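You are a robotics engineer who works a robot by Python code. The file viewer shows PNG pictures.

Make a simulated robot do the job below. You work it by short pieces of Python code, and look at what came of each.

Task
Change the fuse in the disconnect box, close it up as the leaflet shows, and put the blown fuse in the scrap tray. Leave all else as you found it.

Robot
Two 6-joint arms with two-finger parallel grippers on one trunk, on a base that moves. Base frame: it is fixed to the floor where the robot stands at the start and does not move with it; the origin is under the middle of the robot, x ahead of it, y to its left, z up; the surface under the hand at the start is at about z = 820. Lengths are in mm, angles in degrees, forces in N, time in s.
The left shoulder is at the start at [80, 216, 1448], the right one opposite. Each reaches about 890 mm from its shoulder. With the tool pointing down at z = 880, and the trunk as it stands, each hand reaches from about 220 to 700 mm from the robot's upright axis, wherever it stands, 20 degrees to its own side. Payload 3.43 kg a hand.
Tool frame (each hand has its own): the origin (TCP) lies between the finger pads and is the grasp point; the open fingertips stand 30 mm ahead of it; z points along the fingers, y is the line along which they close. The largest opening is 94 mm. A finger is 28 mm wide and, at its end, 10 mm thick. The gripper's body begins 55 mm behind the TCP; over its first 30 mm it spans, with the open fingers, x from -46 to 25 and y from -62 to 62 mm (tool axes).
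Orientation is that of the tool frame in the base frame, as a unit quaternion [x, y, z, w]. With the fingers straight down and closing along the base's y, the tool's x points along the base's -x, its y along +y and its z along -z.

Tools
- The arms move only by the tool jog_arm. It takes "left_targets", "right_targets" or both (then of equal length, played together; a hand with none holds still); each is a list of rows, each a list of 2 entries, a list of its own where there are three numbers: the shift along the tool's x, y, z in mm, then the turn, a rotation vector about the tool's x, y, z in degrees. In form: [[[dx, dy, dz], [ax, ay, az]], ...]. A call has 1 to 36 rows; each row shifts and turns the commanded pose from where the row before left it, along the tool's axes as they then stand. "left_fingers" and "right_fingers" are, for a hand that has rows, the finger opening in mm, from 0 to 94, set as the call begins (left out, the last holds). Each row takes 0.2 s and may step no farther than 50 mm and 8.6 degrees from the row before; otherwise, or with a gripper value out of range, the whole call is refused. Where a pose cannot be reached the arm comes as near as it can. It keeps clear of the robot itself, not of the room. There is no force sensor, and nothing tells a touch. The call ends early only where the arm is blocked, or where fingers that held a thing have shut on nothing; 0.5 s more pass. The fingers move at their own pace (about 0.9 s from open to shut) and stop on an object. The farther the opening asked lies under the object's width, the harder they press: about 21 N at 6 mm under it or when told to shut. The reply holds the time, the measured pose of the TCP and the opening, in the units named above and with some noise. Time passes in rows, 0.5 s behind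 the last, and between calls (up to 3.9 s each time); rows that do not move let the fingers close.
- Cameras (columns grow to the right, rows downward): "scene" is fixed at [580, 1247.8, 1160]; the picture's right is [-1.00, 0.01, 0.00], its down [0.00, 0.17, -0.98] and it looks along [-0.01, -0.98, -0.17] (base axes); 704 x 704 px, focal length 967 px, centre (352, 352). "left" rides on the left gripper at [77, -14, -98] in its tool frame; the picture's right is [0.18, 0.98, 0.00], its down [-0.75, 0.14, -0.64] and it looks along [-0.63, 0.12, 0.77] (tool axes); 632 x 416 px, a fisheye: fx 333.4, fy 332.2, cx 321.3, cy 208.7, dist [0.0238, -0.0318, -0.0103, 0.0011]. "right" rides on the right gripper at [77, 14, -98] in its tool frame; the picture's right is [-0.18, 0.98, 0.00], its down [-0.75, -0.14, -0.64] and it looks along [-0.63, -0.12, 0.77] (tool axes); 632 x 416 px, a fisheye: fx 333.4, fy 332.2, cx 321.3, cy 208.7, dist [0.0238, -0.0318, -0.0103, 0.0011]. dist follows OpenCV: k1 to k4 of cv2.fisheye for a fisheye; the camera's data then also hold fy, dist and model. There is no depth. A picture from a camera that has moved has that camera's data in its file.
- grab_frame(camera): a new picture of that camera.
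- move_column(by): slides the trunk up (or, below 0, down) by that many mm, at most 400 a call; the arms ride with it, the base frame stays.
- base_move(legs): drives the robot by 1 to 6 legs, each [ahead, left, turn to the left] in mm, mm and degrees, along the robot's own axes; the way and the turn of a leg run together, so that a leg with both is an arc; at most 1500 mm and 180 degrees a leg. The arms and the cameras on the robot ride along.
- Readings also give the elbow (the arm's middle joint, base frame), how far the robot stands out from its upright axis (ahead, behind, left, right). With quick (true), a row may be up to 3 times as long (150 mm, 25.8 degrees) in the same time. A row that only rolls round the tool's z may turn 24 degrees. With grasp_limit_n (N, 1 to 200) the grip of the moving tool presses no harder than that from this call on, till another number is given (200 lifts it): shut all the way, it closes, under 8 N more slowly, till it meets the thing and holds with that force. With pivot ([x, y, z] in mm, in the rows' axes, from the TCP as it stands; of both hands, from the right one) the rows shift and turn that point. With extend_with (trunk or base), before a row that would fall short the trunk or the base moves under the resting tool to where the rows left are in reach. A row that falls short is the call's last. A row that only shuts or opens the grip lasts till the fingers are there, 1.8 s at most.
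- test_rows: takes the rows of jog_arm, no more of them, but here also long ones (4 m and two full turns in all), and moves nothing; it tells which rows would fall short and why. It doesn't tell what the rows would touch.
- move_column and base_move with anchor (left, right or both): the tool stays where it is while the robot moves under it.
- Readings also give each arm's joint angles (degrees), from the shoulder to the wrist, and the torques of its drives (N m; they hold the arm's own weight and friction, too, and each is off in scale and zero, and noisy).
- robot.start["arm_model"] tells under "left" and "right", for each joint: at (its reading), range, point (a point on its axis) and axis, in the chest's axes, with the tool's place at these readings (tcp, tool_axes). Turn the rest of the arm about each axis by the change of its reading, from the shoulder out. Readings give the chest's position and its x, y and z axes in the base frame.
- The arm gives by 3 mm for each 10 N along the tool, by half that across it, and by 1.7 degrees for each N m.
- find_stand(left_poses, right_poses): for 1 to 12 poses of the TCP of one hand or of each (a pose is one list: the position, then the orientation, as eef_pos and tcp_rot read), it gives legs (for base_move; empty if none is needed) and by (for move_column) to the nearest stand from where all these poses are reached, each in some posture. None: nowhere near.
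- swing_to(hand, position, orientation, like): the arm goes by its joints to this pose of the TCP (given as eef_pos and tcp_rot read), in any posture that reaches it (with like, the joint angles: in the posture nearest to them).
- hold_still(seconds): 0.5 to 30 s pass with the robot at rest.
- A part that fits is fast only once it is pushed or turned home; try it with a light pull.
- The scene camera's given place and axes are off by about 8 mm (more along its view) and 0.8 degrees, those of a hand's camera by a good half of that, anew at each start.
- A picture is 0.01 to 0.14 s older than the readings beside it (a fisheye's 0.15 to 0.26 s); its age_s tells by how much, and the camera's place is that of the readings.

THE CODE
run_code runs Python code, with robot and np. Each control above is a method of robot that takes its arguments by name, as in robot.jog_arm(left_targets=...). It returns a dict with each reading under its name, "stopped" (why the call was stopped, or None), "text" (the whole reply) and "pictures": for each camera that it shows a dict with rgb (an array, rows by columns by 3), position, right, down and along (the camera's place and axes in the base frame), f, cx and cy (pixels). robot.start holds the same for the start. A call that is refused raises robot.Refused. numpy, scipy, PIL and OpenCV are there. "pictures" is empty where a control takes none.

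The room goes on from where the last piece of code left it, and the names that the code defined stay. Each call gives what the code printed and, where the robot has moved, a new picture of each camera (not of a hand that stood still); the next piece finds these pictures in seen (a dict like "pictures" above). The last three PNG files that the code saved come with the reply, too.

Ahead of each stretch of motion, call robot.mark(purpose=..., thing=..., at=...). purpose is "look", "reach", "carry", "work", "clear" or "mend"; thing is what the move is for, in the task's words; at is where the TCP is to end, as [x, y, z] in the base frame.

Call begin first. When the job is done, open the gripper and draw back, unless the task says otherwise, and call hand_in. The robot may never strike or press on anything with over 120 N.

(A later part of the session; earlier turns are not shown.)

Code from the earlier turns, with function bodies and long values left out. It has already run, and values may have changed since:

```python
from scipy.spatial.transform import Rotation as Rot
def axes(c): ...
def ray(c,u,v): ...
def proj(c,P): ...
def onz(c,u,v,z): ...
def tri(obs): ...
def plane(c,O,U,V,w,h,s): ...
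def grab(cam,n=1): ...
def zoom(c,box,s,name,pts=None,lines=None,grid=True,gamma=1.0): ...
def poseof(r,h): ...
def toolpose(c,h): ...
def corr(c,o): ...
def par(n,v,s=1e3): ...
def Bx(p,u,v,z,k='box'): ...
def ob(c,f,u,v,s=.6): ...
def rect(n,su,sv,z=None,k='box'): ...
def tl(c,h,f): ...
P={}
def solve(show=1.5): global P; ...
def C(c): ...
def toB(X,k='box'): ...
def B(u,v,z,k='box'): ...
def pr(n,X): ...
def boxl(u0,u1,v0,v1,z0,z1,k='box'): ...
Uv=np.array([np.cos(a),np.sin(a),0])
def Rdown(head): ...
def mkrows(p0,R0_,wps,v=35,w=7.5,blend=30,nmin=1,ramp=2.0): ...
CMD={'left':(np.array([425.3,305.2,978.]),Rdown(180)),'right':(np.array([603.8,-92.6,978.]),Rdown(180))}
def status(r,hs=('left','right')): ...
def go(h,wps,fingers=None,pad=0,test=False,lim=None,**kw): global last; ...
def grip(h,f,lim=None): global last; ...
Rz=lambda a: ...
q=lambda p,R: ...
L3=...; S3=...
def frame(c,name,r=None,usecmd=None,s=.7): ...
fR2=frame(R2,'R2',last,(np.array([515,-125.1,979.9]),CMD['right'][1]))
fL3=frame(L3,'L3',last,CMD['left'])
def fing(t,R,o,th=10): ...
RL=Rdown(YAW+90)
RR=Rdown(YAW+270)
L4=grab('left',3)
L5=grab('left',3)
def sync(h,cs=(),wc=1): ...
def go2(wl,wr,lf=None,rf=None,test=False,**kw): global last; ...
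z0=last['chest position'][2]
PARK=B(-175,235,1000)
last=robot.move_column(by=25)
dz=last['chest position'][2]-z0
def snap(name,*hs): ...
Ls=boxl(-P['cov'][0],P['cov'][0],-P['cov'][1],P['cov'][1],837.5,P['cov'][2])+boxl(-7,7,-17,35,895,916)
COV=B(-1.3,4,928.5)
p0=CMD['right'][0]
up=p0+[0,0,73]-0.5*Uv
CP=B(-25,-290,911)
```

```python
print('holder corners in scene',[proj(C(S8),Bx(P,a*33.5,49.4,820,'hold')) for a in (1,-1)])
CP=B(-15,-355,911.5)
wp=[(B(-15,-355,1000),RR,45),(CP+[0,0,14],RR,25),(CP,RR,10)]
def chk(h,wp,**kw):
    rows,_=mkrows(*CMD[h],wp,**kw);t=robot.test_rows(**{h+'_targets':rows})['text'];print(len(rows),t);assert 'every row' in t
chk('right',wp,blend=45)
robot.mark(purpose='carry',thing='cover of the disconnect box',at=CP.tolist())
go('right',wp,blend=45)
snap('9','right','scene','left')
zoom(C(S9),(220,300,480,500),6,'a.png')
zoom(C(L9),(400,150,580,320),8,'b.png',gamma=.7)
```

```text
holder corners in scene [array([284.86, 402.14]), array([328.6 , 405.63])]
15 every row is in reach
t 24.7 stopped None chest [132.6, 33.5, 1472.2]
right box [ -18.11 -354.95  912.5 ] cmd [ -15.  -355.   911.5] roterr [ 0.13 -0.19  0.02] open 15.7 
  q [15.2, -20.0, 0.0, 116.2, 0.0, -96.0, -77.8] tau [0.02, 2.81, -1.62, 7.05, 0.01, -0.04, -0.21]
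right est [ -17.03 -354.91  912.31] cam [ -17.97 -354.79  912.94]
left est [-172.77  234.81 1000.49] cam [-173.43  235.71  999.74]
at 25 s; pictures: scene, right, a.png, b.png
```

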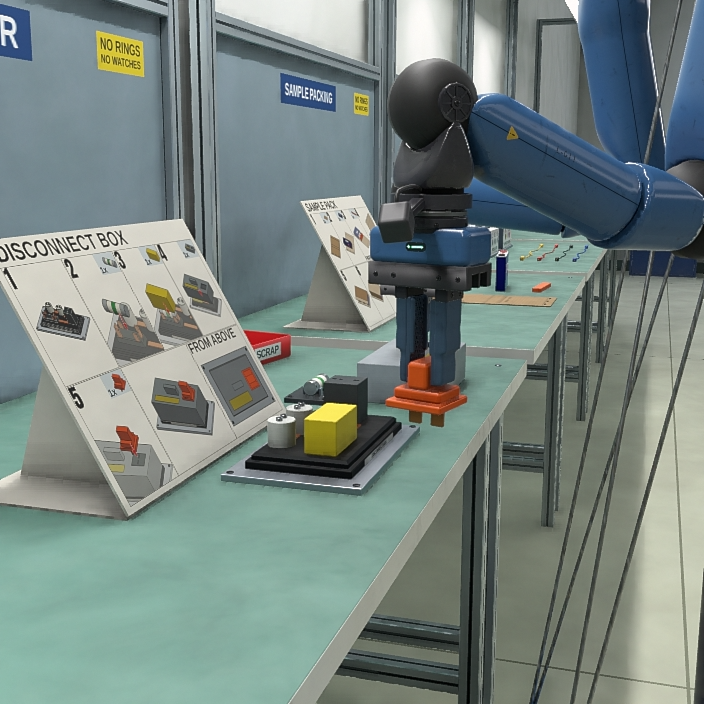

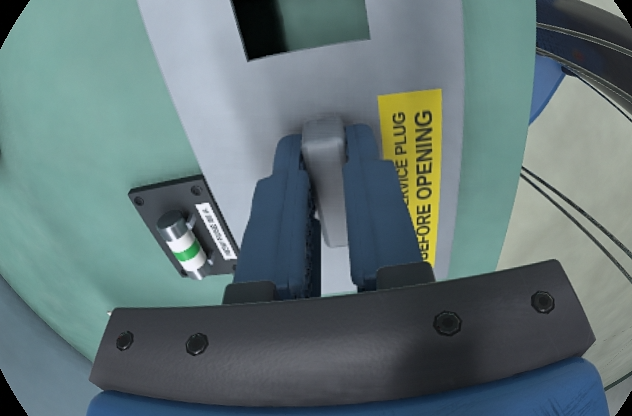

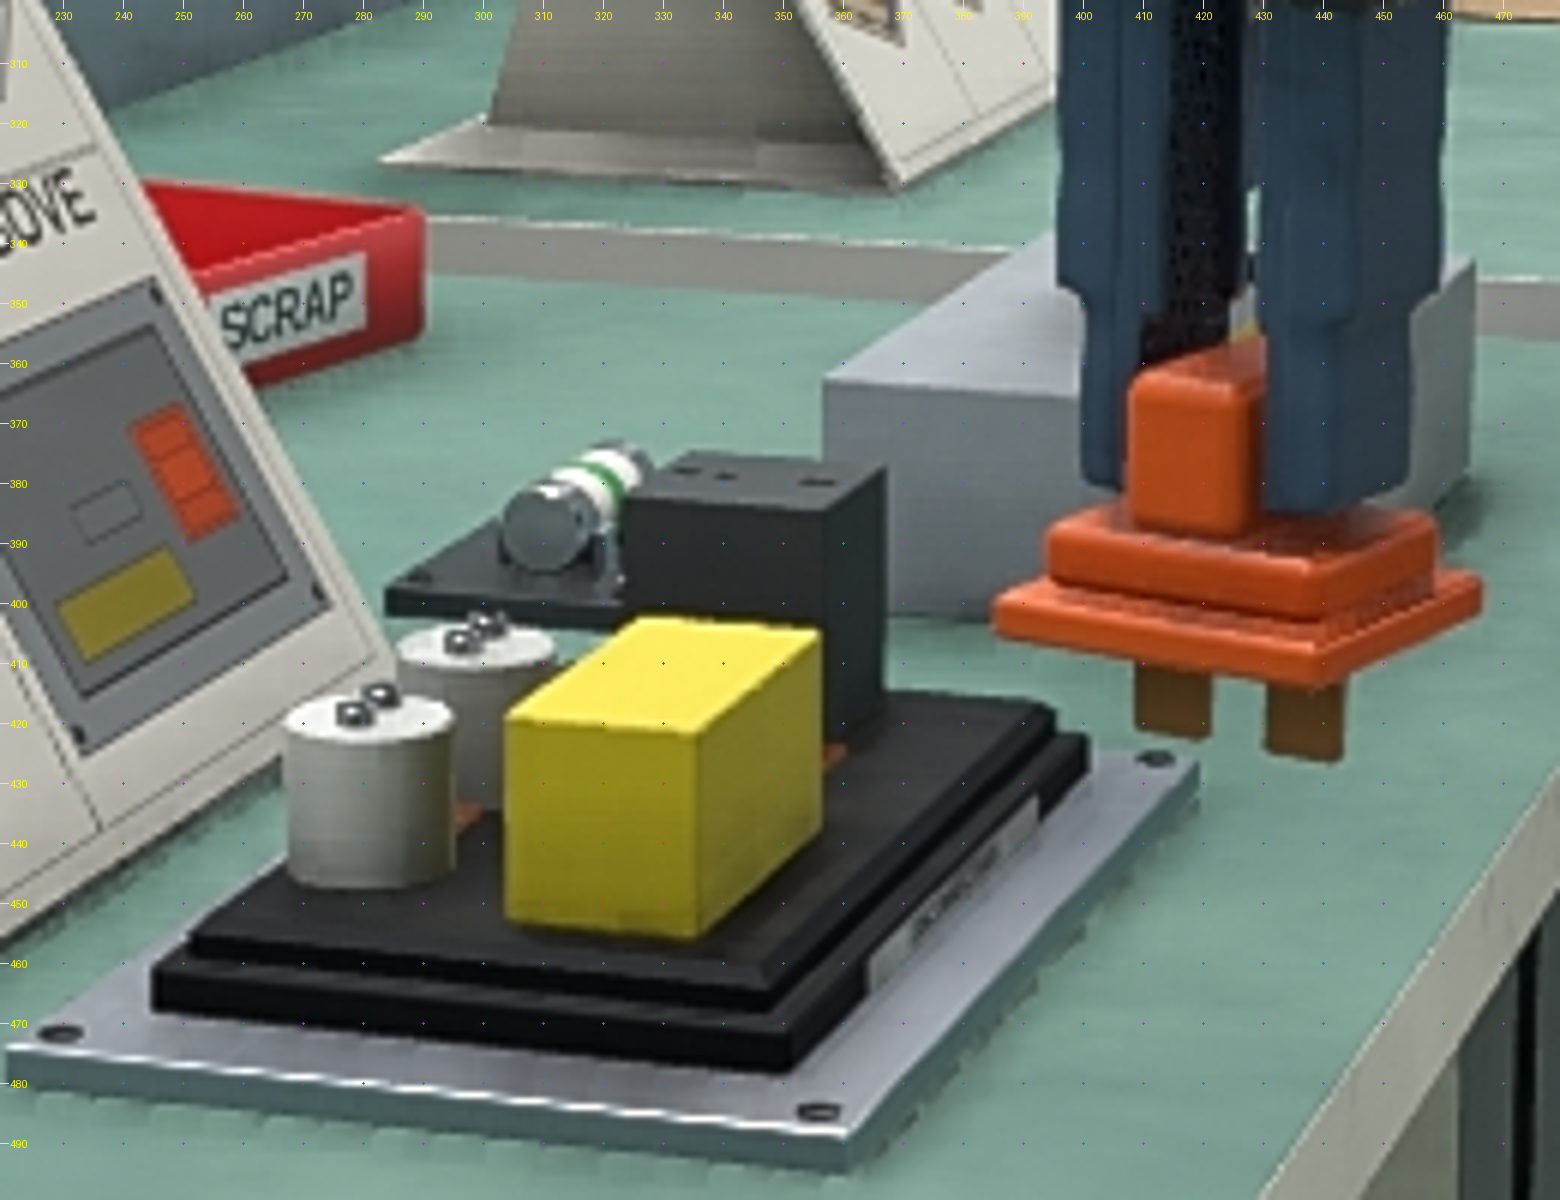

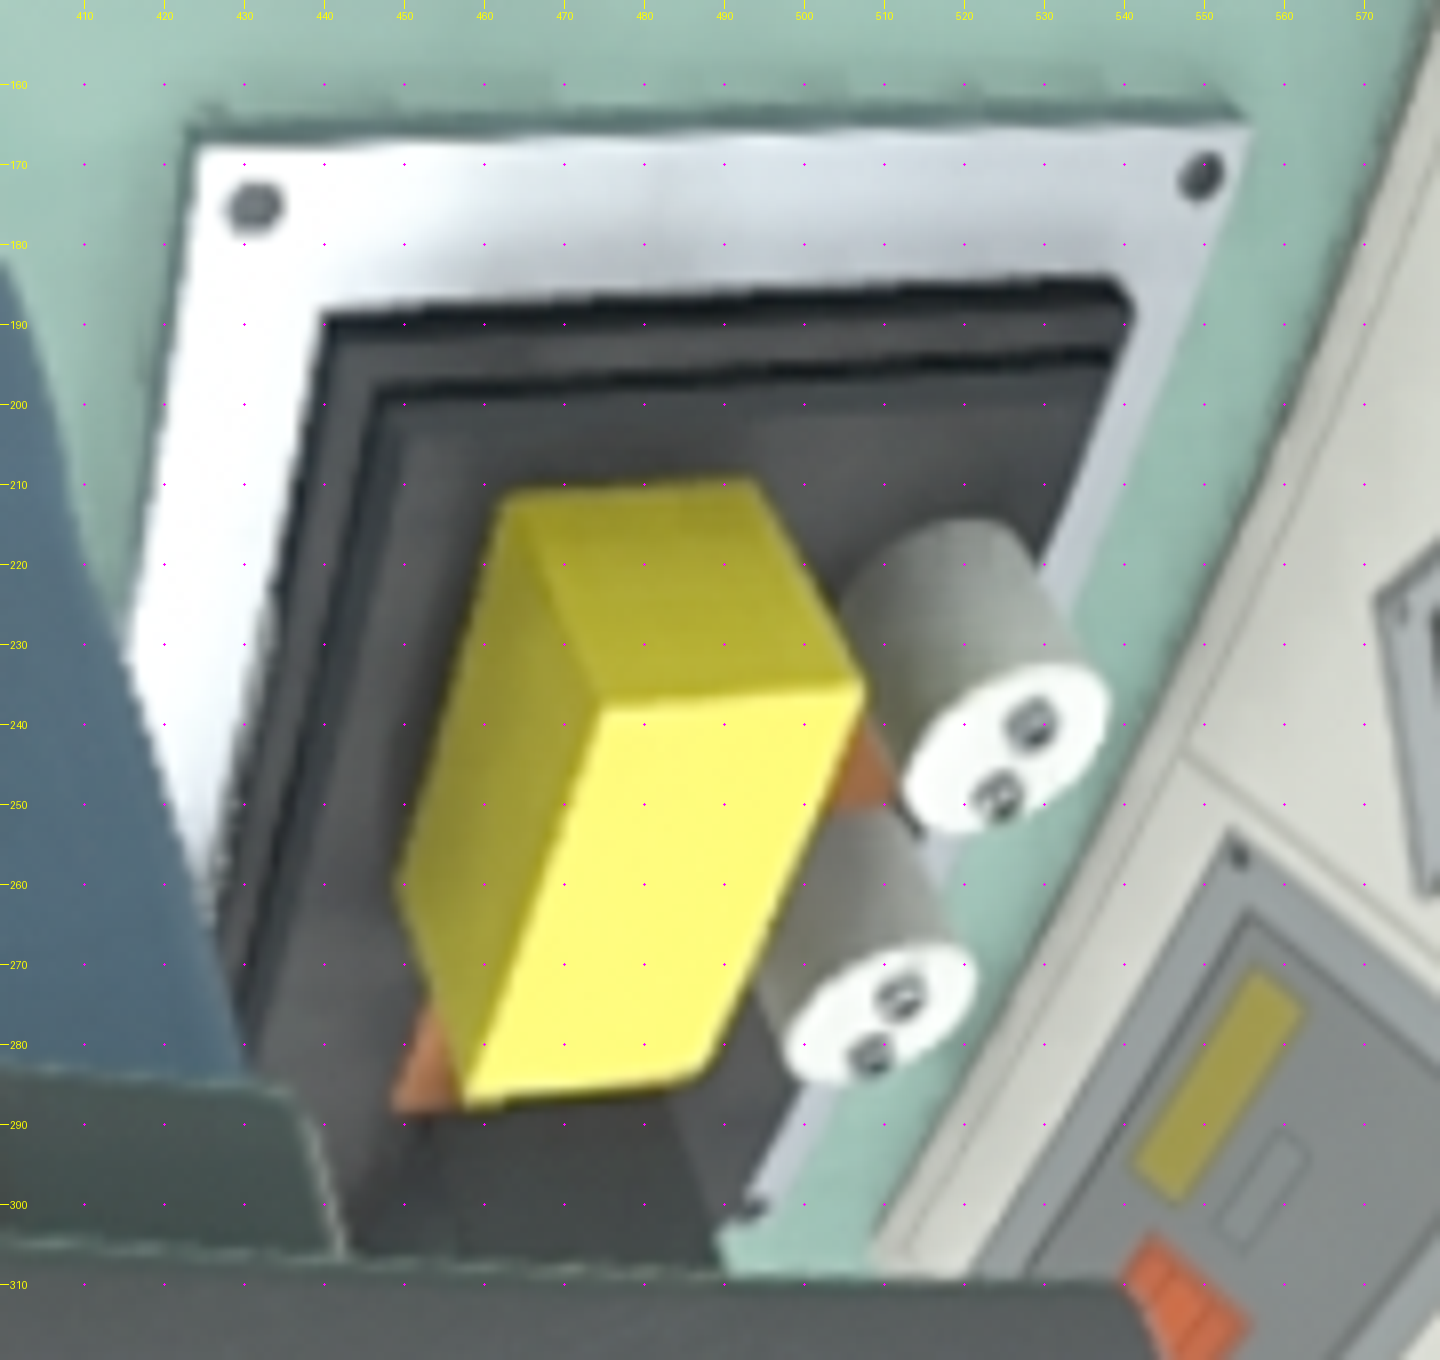

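```python
def own(c,name,s=.9): c['own']=name;par(name,np.zeros(6),np.array([s,s,s,.1,.1,.1]))
own(L6,'L6');own(L9,'L9');own(R6,'R6')
for c,a in [(L6,(-1,1,431,175.5)),(L6,(1,1,549.3,172)),(L9,(-1,1,431.3,175.3)),(L9,(1,1,549.6,171.3)),(L9,(1,-1,493,300.7))]: ob(c,rect('scr',*a[:2]),*a[2:],.4)
for c,a in [(L6,(-1,1,423.8,168)),(L6,(1,1,555.5,165.7)),(L9,(-1,1,424,167.6)),(L9,(1,1,556,165))]: ob(c,rect('plate',*a[:2]),*a[2:])
for c,a in [(L6,(-1,1,460.5,235.3)),(L6,(1,1,563.7,225.8))]: ob(c,rect('cov',*a[:2]),*a[2:])
for c,a in [(L6,(0,3,467,245.8)),(L6,(1,3,492.8,244)),(R6,(1,2,364.3,56.7)),(R6,(0,2,418,51)),(R6,(1,3,382.5,225.3))]:
    ob(c,lambda p,i=a[0],j=a[1]:Bx(p,p['lab'][i],p['lab'][j],p['cov'][2]+.2),*a[2:])
par('sh',[-38,-2,5,85,846,884])
for c,a in [(S9,(1,3,5,303.3,418.7)),(S9,(0,3,5,335.7,421.3)),(S9,(0,2,5,356.5,404.3)),(S9,(1,2,5,325.5,402.3)),(S9,(1,3,4,303.5,452.8)),(S9,(0,3,4,335.7,456)),(S9,(0,2,4,356.5,437.5)),
            (L9,(0,3,5,474.7,237.5)),(L9,(1,3,5,508,234.5)),(L9,(0,2,5,457.3,288)),(L9,(1,2,5,487.5,284.3)),(L9,(0,3,4,462.3,211)),(L9,(1,3,4,493.7,209)),(L9,(0,2,4,448.5,260))]:
    ob(c,lambda p,i=a[0],j=a[1],k=a[2]:Bx(p,p['sh'][i],p['sh'][j],p['sh'][k]),*a[3:])
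def fmid(S,c,u,v):
    def f(p):
        cc=corr(c,p[c['own']]); t,R=toolpose(cc,c['n']); return t+R@[0,0,30]
    ob(S,f,u,v,.5)
m=lambda S,c:proj(C(S),c['tool'][0]+c['tool'][1]@[0,0,30])
fmid(S3,fL3,*(m(S3,fL3)+[-.5,0]));fmid(S6,R6,*(m(S6,R6)+[-1.3,-.1]))
box0=P['box'].copy()
solve()
for a,b in [((278.3,418.5),(528.3,240)),((283,415.3),(524.3,249)),((296.3,406.3),(512,274)),((300.7,403.7),(508.3,281.7))]:
    X,e=tri([(C(S9),*a),(C(L9),*b)]);print(toB(X),e)
print('cover',toB(onz(C(S9),356.5,362.7,878)),toB(onz(C(S9),465.3,342.7,878)),toB(CMD['right'][0]))
```

```text
scene [-7.27  3.57 -5.98 -0.98 -0.11 -0.09] +- [2.21 1.94 2.72 0.1  0.11 0.1 ]
left [-1.35 -1.04  8.33 -0.17  0.43 -0.55] +- [0.27 0.5  0.63 0.11 0.1  0.07]
right [-2.6  -1.    7.45 -0.27 -0.01 -0.07] +- [0.26 0.52 0.64 0.13 0.12 0.08]
box [603.12 145.22 -17.99] +- [0.43 0.44 0.1 ]
plate [ 80.06 130.07 826.77] +- [0.28 0.33 0.71]
zt [819.98] +- [0.94]
cov [ 59.39 104.34 895.11] +- [0.26 0.33 0.63]
scr [ 72.24 122.31 828.04] +- [0.24 0.29 0.67]
zcb [837.19] +- [0.85]
tip [13.77 48.35 29.6 ] +- [0.14 0.2  0.62]
gs [ 24.09  22.17  40.33 -65.28] +- [0.69 0.3  0.54 0.73]
gb [ 23.89  47.79 -56.65] +- [0.84 0.76 0.86]
L0 [ 0.6   0.26 -0.31 -0.02  0.02  0.01] +- [0.55 0.5  0.6  0.07 0.07 0.07]
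R0 [-0.4   0.51  0.75 -0.03 -0.03  0.01] +- [0.58 0.53 0.65 0.08 0.08 0.07]
L2 [-0.01 -0.5  -0.74  0.03 -0.02  0.03] +- [0.57 0.52 0.7  0.08 0.08 0.08]
R2 [ 1.47 -0.37  0.09  0.01  0.05  0.03] +- [0.71 0.57 0.65 0.07 0.08 0.08]
L3 [-0.61 -0.72 -0.63  0.02  0.08 -0.08] +- [0.5  0.55 0.61 0.08 0.09 0.09]
hold [ 622.77 -145.95  -18.16] +- [0.75 0.64 0.17]
hp [ 33.53  49.28 829.19] +- [0.26 0.31 1.25]
hs [ 25.78  41.66 830.43] +- [0.19 0.23 1.29]
hl [-29.99 -18.65  30.12] +- [0.33 0.33 0.23]
lab [-48.71 -22.13 -21.37  90.05] +- [0.35 0.34 0.42 0.37]
L6 [ 0.55 -0.29  0.14 -0.01  0.01 -0.05] +- [0.64 0.61 0.75 0.09 0.09 0.09]
L9 [ 0.11  0.12  0.44  0.02 -0.04  0.04] +- [0.64 0.63 0.77 0.08 0.09 0.09]
R6 [-2.06 -0.56  0.19  0.02 -0.04 -0.05] +- [0.56 0.54 0.61 0.1  0.1  0.1 ]
sh [-38.44  -1.11  10.79  88.54 846.04 885.45] +- [0.47 0.55 1.25 0.9  0.85 0.77]
rms 0.5844918400197382
62 left [338.5 290.3] [1.73 0.58]
89 left [371.7 192. ] [0.2  1.61]
[ 35.57  68.96 877.41] [array([0.2, 0. ]), array([ 0.2, -0. ])]
[ 35.21  55.59 877.88] [array([ 0.2, -0. ]), array([ 0.1, -0.1])]
[ 34.99  12.94 878.14] [array([0.2, 0. ]), array([ 0.2, -0.1])]
[ 35.29  -2.12 877.86] [array([ 0.1, -0.1]), array([ 0. , -0.1])]
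cover [  43.24 -254.05  878.  ] [ -75.93 -459.8   878.  ] [ -16.76 -355.04  912.31]
at 25 s; pictures: none, as the robot has not moved
```

```python
CPp=CMD['right']
robot.mark(purpose='clear',thing='cover of the disconnect box',at=(CPp[0]+[0,0,45]).tolist())
grip('right',49)
SH=B(-19.8,49.5,897)
wp=[(CPp[0]+[0,0,48],RR,25),(B(-19.8,10,958),RR,45),(SH+[0,0,36],RR,25)]
chk('right',wp,blend=22)
robot.mark(purpose='reach',thing='yellow shield over the fuse',at=SH.tolist())
go('right',wp,blend=22)
snap('10','right','scene')
Lsh=boxl(*P['sh'])+boxl(-80,80,-130,130,826.8,826.8)
zoom(C(R10),(160,0,500,260),4,'a.png',lines=Lsh,gamma=.7)
zoom(C(S10),(260,350,400,470),10,'b.png',lines=Lsh+fing(*R10['tool'],49))
```

```text
t 25.7 stopped None chest [132.5, 33.5, 1472.3]
right box [ -15.42 -356.72  913.1 ] cmd [ -16.76 -355.04  912.31] roterr [ 0.04 -0.12  0.06] open 48.7 
  q [15.2, -19.9, 0.0, 116.3, 0.0, -96.1, -77.7] tau [-0.4, 3.07, -1.53, 5.99, -0.02, -0.09, -0.18]
14 every row is in reach
t 28.9 stopped None chest [132.7, 33.9, 1472.3]
right box [-19.22  50.41 929.8 ] cmd [-19.8  49.5 933. ] roterr [-0.2   0.28  0.02] open 48.7 
  q [-36.3, 25.3, 0.0, 66.9, 0.1, -92.4, -26.2] tau [0.17, 16.78, -1.47, 6.19, 0.08, -0.08, -0.23]
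right est [-19.52  49.82 931.1 ] cam [-19.54  49.55 930.5 ]
at 29 s; pictures: scene, right, a.png, b.png
```

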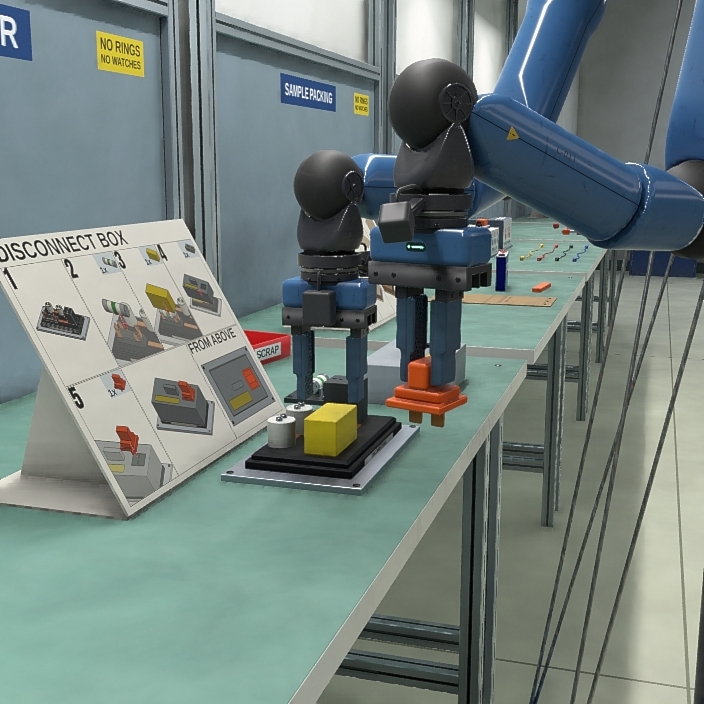

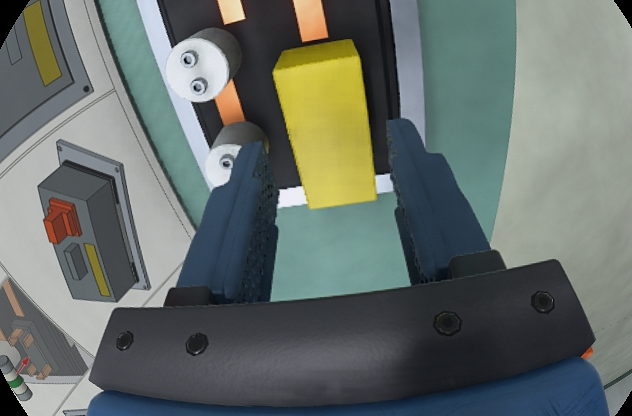

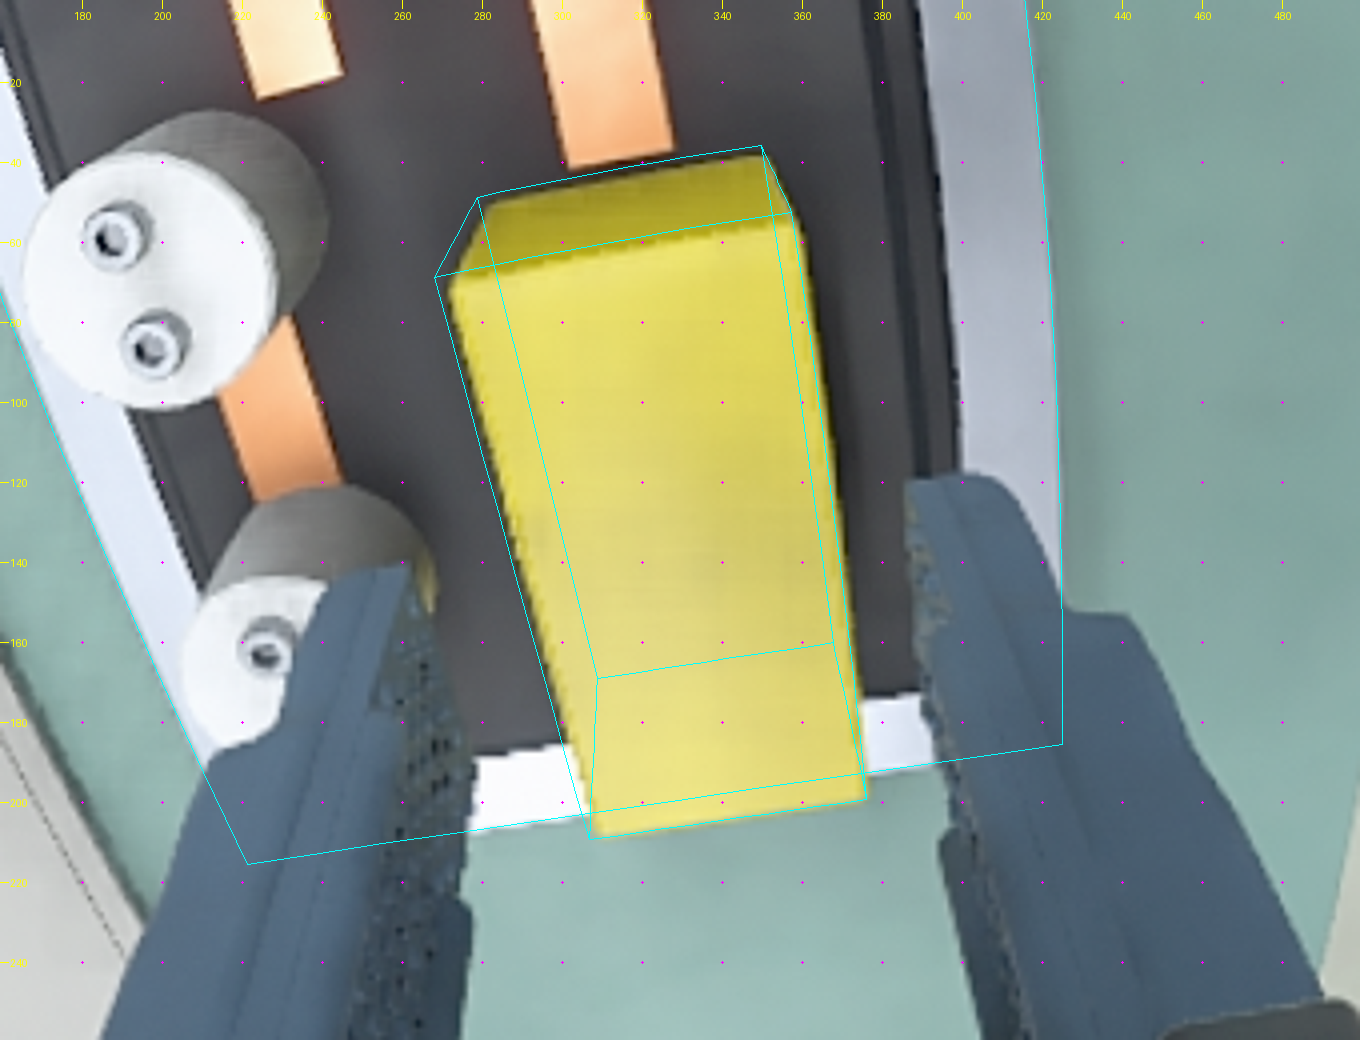

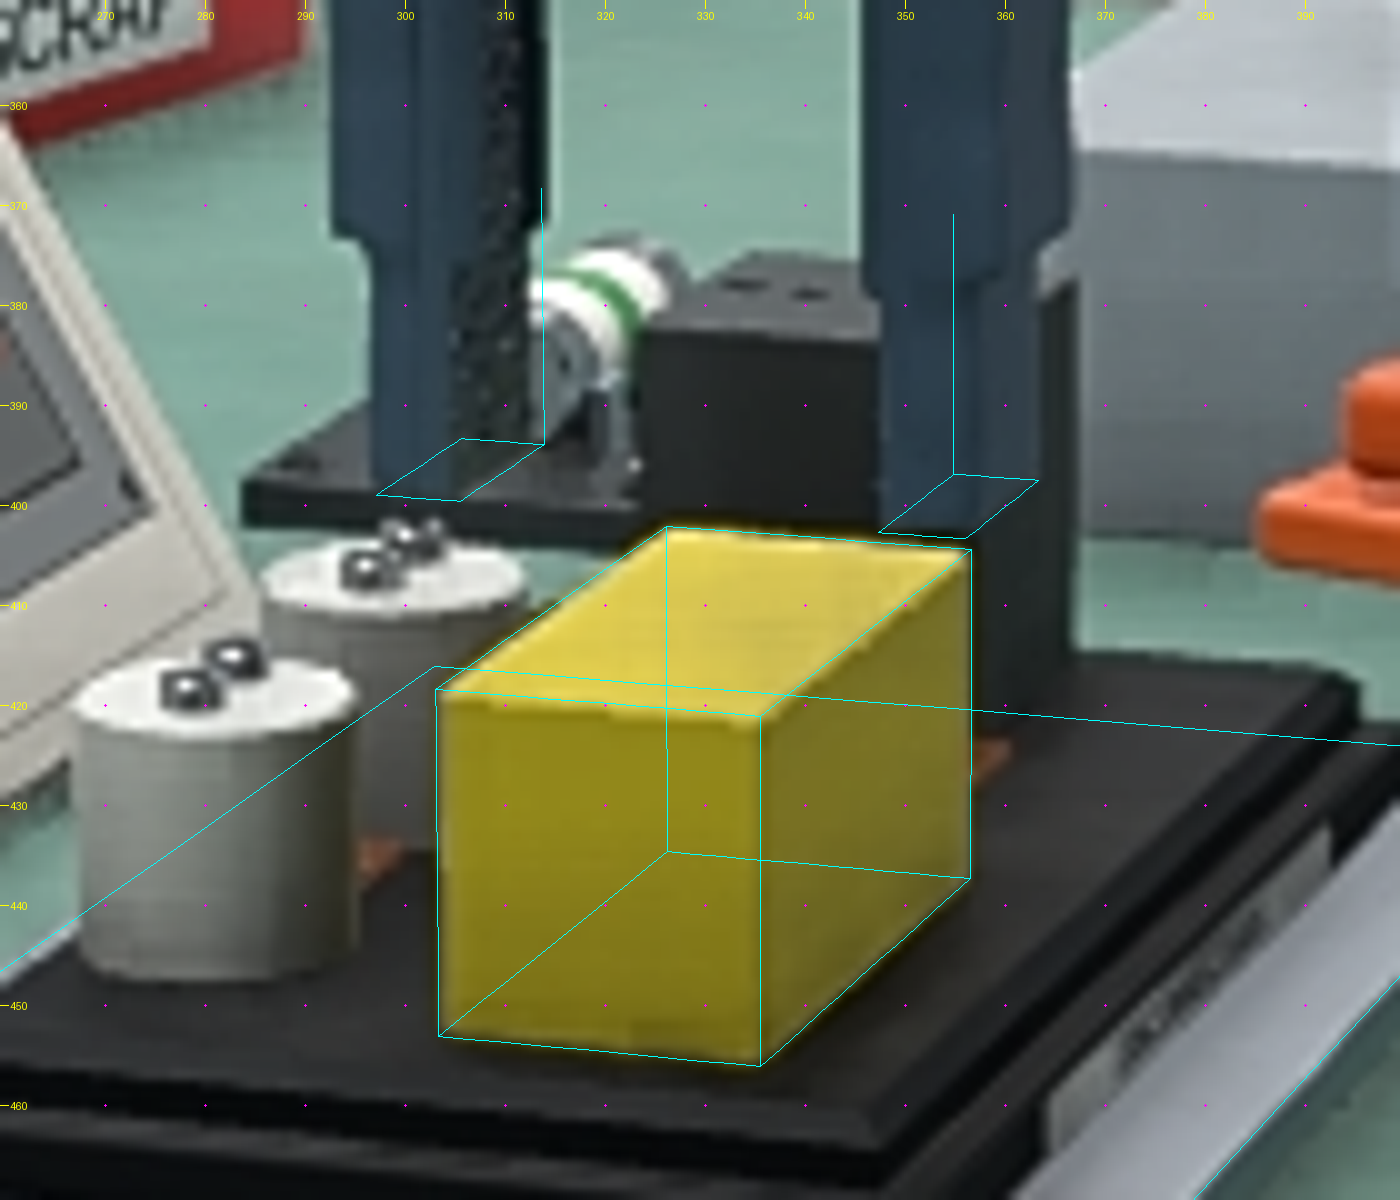

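```python
import io,contextlib
def qsolve(*ks):
    b=io.StringIO()
    with contextlib.redirect_stdout(b): solve()
    for ln in b.getvalue().splitlines():
        if ln.split()[0] in ks+('rms','box','right') or ln[0].isdigit(): print(ln)
def vis(c):
    t,R=toolpose(corr(c,P[c['own']]),c['n']); print('visual',toB(t),np.degrees(Rot.from_matrix((RR if c['n']=='right' else RL).T@R).as_rotvec())); return t,R
own(R10,'R10')
for a in [(1,2,5,271.7,70.5),(0,2,5,359,54.7),(0,3,5,376.2,199.3),(1,3,5,308,209),(1,2,4,281.5,50.7),(0,2,4,350,38)]:
    ob(R10,lambda p,i=a[0],j=a[1],k=a[2]:Bx(p,p['sh'][i],p['sh'][j],p['sh'][k]),*a[3:],.8)
for i,(X,a,b,c) in enumerate([([35,69,878],(278.3,418.5),(528.3,240),None),([35,55,878],(283,415.3),(524.3,249),(226,162.7)),([35,13,878],(296.3,406.3),(512,274),(197.5,86.3)),([35,-1,878],(300.7,403.7),(508.3,281.7),(188,58.7))]):
    n='term%d'%i;par(n,X)
    for cc,uv in ((S9,a),(L9,b),(R10,c)):
        if uv: ob(cc,lambda p,n=n:Bx(p,*p[n]),*uv)
fmid(S10,R10,*(m(S10,R10)+[-.3,.2]))
qsolve('sh','R10','term1','term2','term3')
CMD['right']=vis(R10)
SH=B((P['sh'][0]+P['sh'][1])/2,(P['sh'][2]+P['sh'][3])/2,897)
robot.mark(purpose='reach',thing='yellow shield over the fuse',at=SH.tolist())
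go('right',[(SH,RR)],v=18)
grip('right',0)
snap('11','right','scene')
SHp=CMD['right']
zoom(C(S11),(260,350,400,470),10,'b.png',lines=Lsh)
```

```text
right [-2.67 -0.79  7.14 -0.25  0.02 -0.1 ] +- [0.25 0.46 0.56 0.12 0.11 0.07]
box [603.01 145.29 -18.01] +- [0.4  0.42 0.1 ]
sh [-38.43  -1.58  11.64  88.61 846.44 885.7 ] +- [0.35 0.39 0.71 0.65 0.68 0.62]
R10 [-0.29  0.08 -0.16  0.01  0.02 -0.01] +- [0.53 0.63 0.58 0.1  0.1  0.09]
term1 [ 35.51  55.62 878.22] +- [0.51 0.72 0.74]
term2 [ 35.44  12.27 878.06] +- [0.52 0.75 0.77]
term3 [ 35.33  -1.94 878.15] +- [0.53 0.77 0.78]
rms 0.5792842249168659
62 left [338.5 290.3] [1.76 0.59]
89 left [371.7 192. ] [0.2  1.58]
visual [-19.09  49.79 930.63] [-0.16  0.29  0.  ]
t 30.2 stopped None chest [132.6, 33.8, 1472.3]
right box [-20.33  49.55 897.  ] cmd [-20.    50.12 897.  ] roterr [0.28 0.2  0.02] open 48.7 
  q [-36.4, 25.9, 0.0, 59.7, -0.3, -85.5, -26.0] tau [-0.01, 16.66, -1.46, 6.25, 0.02, -0.19, -0.23]
t 31.1 stopped None chest [132.2, 32.9, 1473.2]
right box [-19.52  47.4  896.4 ] cmd [-20.    50.12 897.  ] roterr [-0.03 -0.16  0.02] open 36.5 
  q [-36.3, 25.7, 0.0, 60.0, 0.1, -85.6, -26.2] tau [0.42, 17.65, -1.55, 6.62, -0.54, 0.42, -0.14]
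right est [-20.04  49.23 897.06] cam [-20.6   50.18 897.77]
at 31 s; pictures: scene, right, b.png
```

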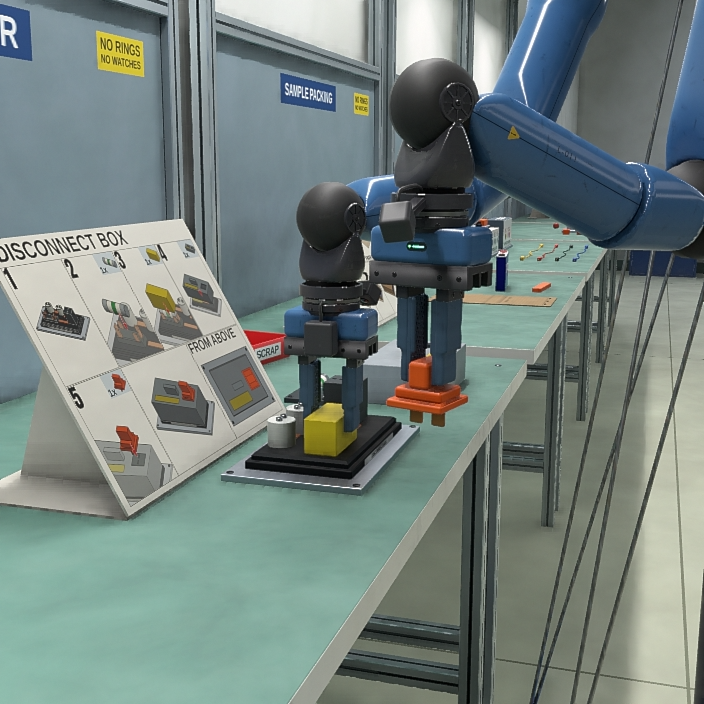

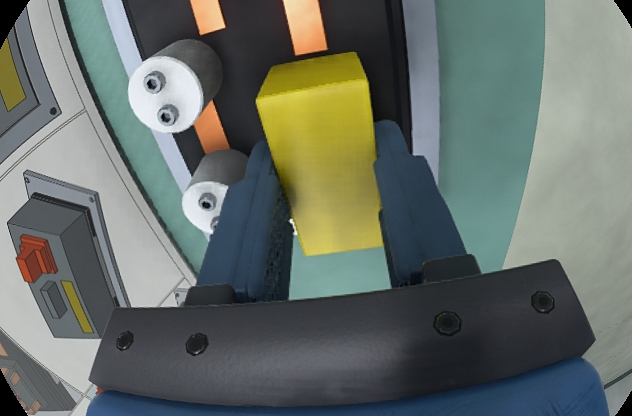

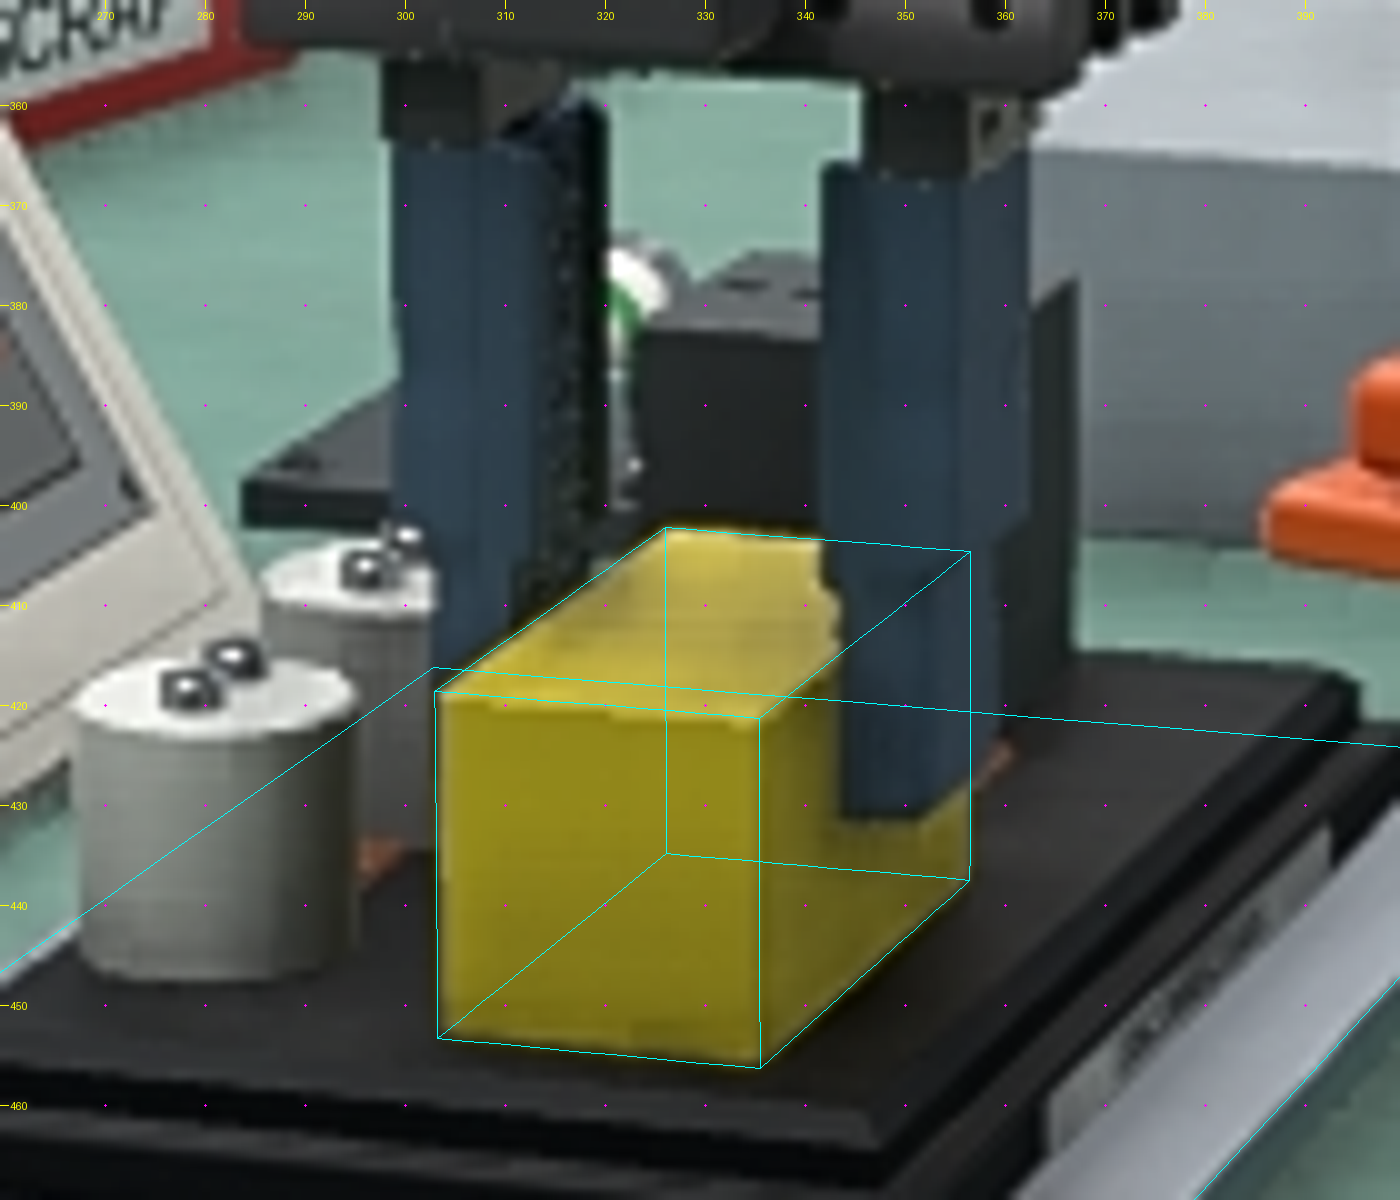

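```python
p0=CMD['right'][0]
up=p0+[0,0,63]
robot.mark(purpose='work',thing='yellow shield over the fuse',at=up.tolist())
go('right',[(p0+[0,0,14],None,6),(up,None,16)],ramp=1)
snap('12','right','scene','left')
zoom(C(S12),(260,330,400,470),10,'a.png')
zoom(C(L12),(400,150,580,320),8,'b.png',gamma=.7)
```

```text
t 32.8 stopped None chest [132.7, 34.8, 1472.4]
right box [-19.    49.35 961.1 ] cmd [-20.04  49.23 960.06] roterr [-0.01 -0.06  0.04] open 36.5 
  q [-36.2, 24.8, 0.0, 73.1, 0.0, -97.6, -26.3] tau [-0.25, 17.85, -1.46, 6.09, 0.01, -0.08, -0.21]
right est [-19.4   49.46 960.6 ] cam [-19.17  49.78 960.63]
left est [-172.73  234.39 1000.35] cam [-173.49  235.06  999.47]
at 33 s; pictures: scene, right, a.png, b.png
```

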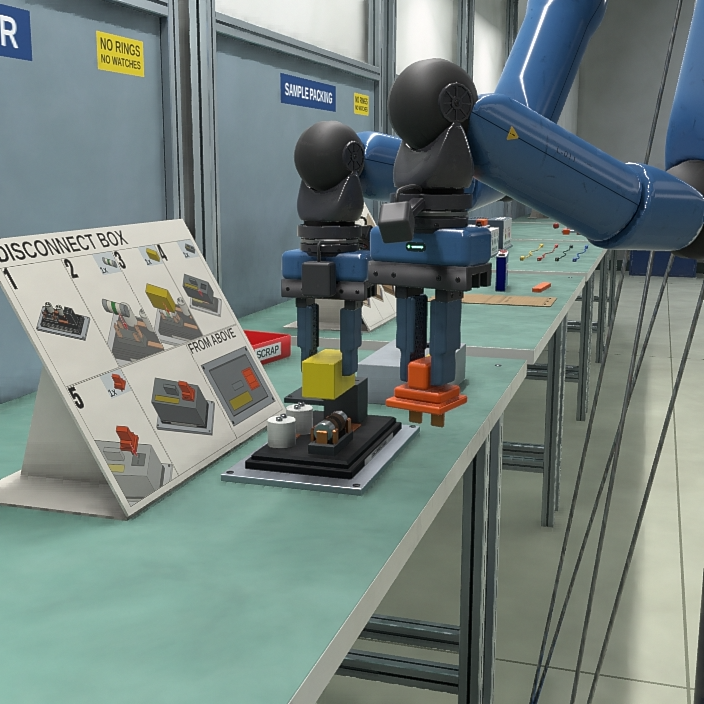

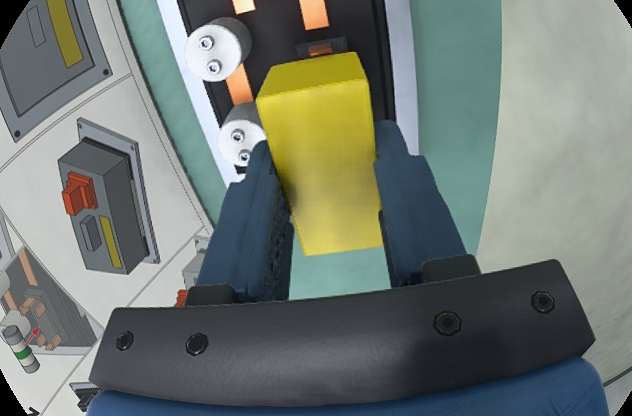

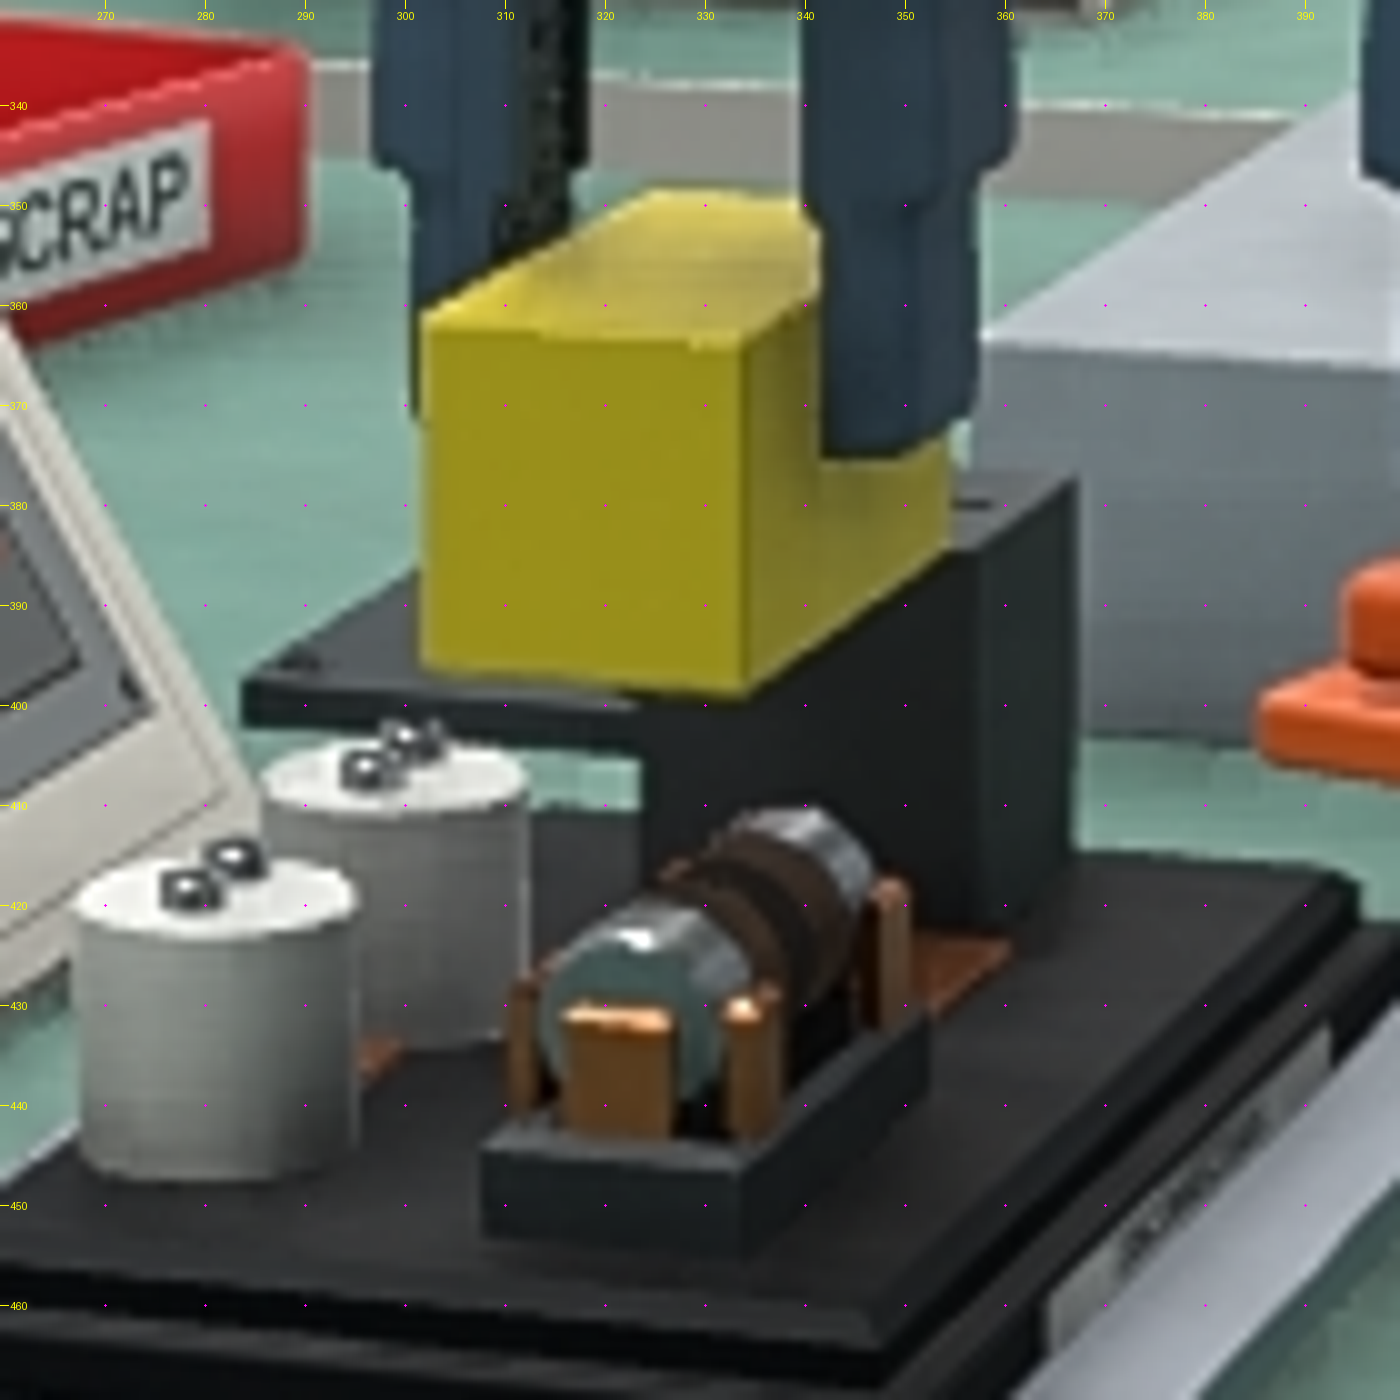

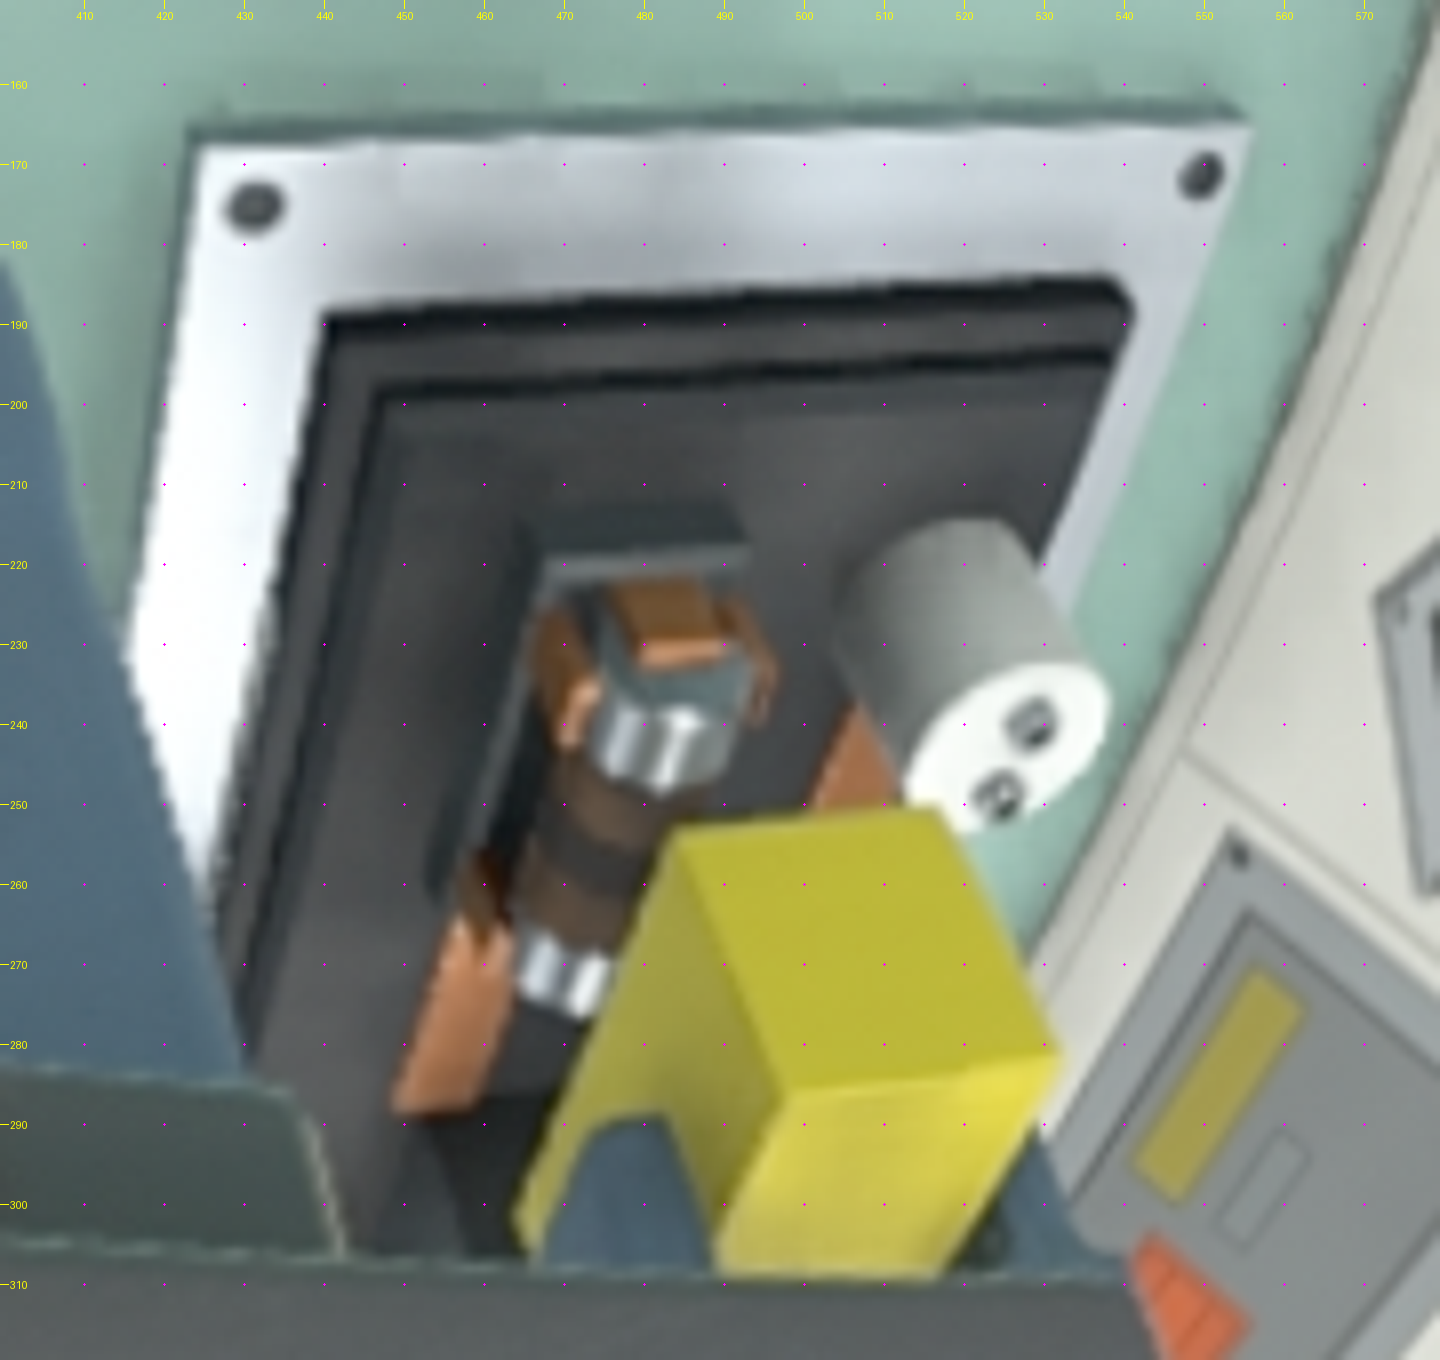

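```python
SP=B(-20,-191,870.3)
wp=[(B(-20,-191,960),RR,45),(SP+[0,0,14],RR,25),(SP,RR,10)]
chk('right',wp,blend=45)
robot.mark(purpose='carry',thing='yellow shield',at=SP.tolist())
go('right',wp,blend=45)
snap('13','right','scene','left')
def cyl(u,v0,v1,z,r,k='box'):
    a=np.linspace(0,2*np.pi,25)
    return [[B(u+r*np.cos(t),v,z+r*np.sin(t),k) for t in a] for v in (v0,v1)]+[[B(u+du,v0,z+dz,k),B(u+du,v1,z+dz,k)] for du,dz in ((r,0),(-r,0),(0,r))]
Lf=cyl(-20,21,79,868,11)+boxl(-35,-5,15,85,846.4,856)
L13['own']='L9'
zoom(C(S13),(270,360,390,470),11,'a.png',lines=Lf+cyl(0,-29,29,843,11,'hold'))
zoom(C(L13),(430,190,530,300),12,'b.png',gamma=.7,lines=Lf)
zoom(C(fR2),(130,40,260,180),9,'c.png',lines=cyl(0,-29,29,843,11,'hold'))
```

```text
12 every row is in reach
t 35.7 stopped None chest [132.6, 34.6, 1472.4]
right box [ -21.54 -189.64  870.3 ] cmd [ -20.  -191.   870.3] roterr [-0.03 -0.16  0.02] open 36.5 
  q [-16.5, -7.4, 0.0, 98.2, 0.1, -90.6, -46.0] tau [-0.3, 7.42, -1.55, 6.09, 0.03, 0.0, -0.2]
right est [ -20.86 -189.95  871.11] cam [ -21.03 -189.22  872.72]
left est [-172.77  234.2  1000.37] cam [-173.51  234.86  999.56]
at 36 s; pictures: scene, right, a.png, b.png, c.png
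```

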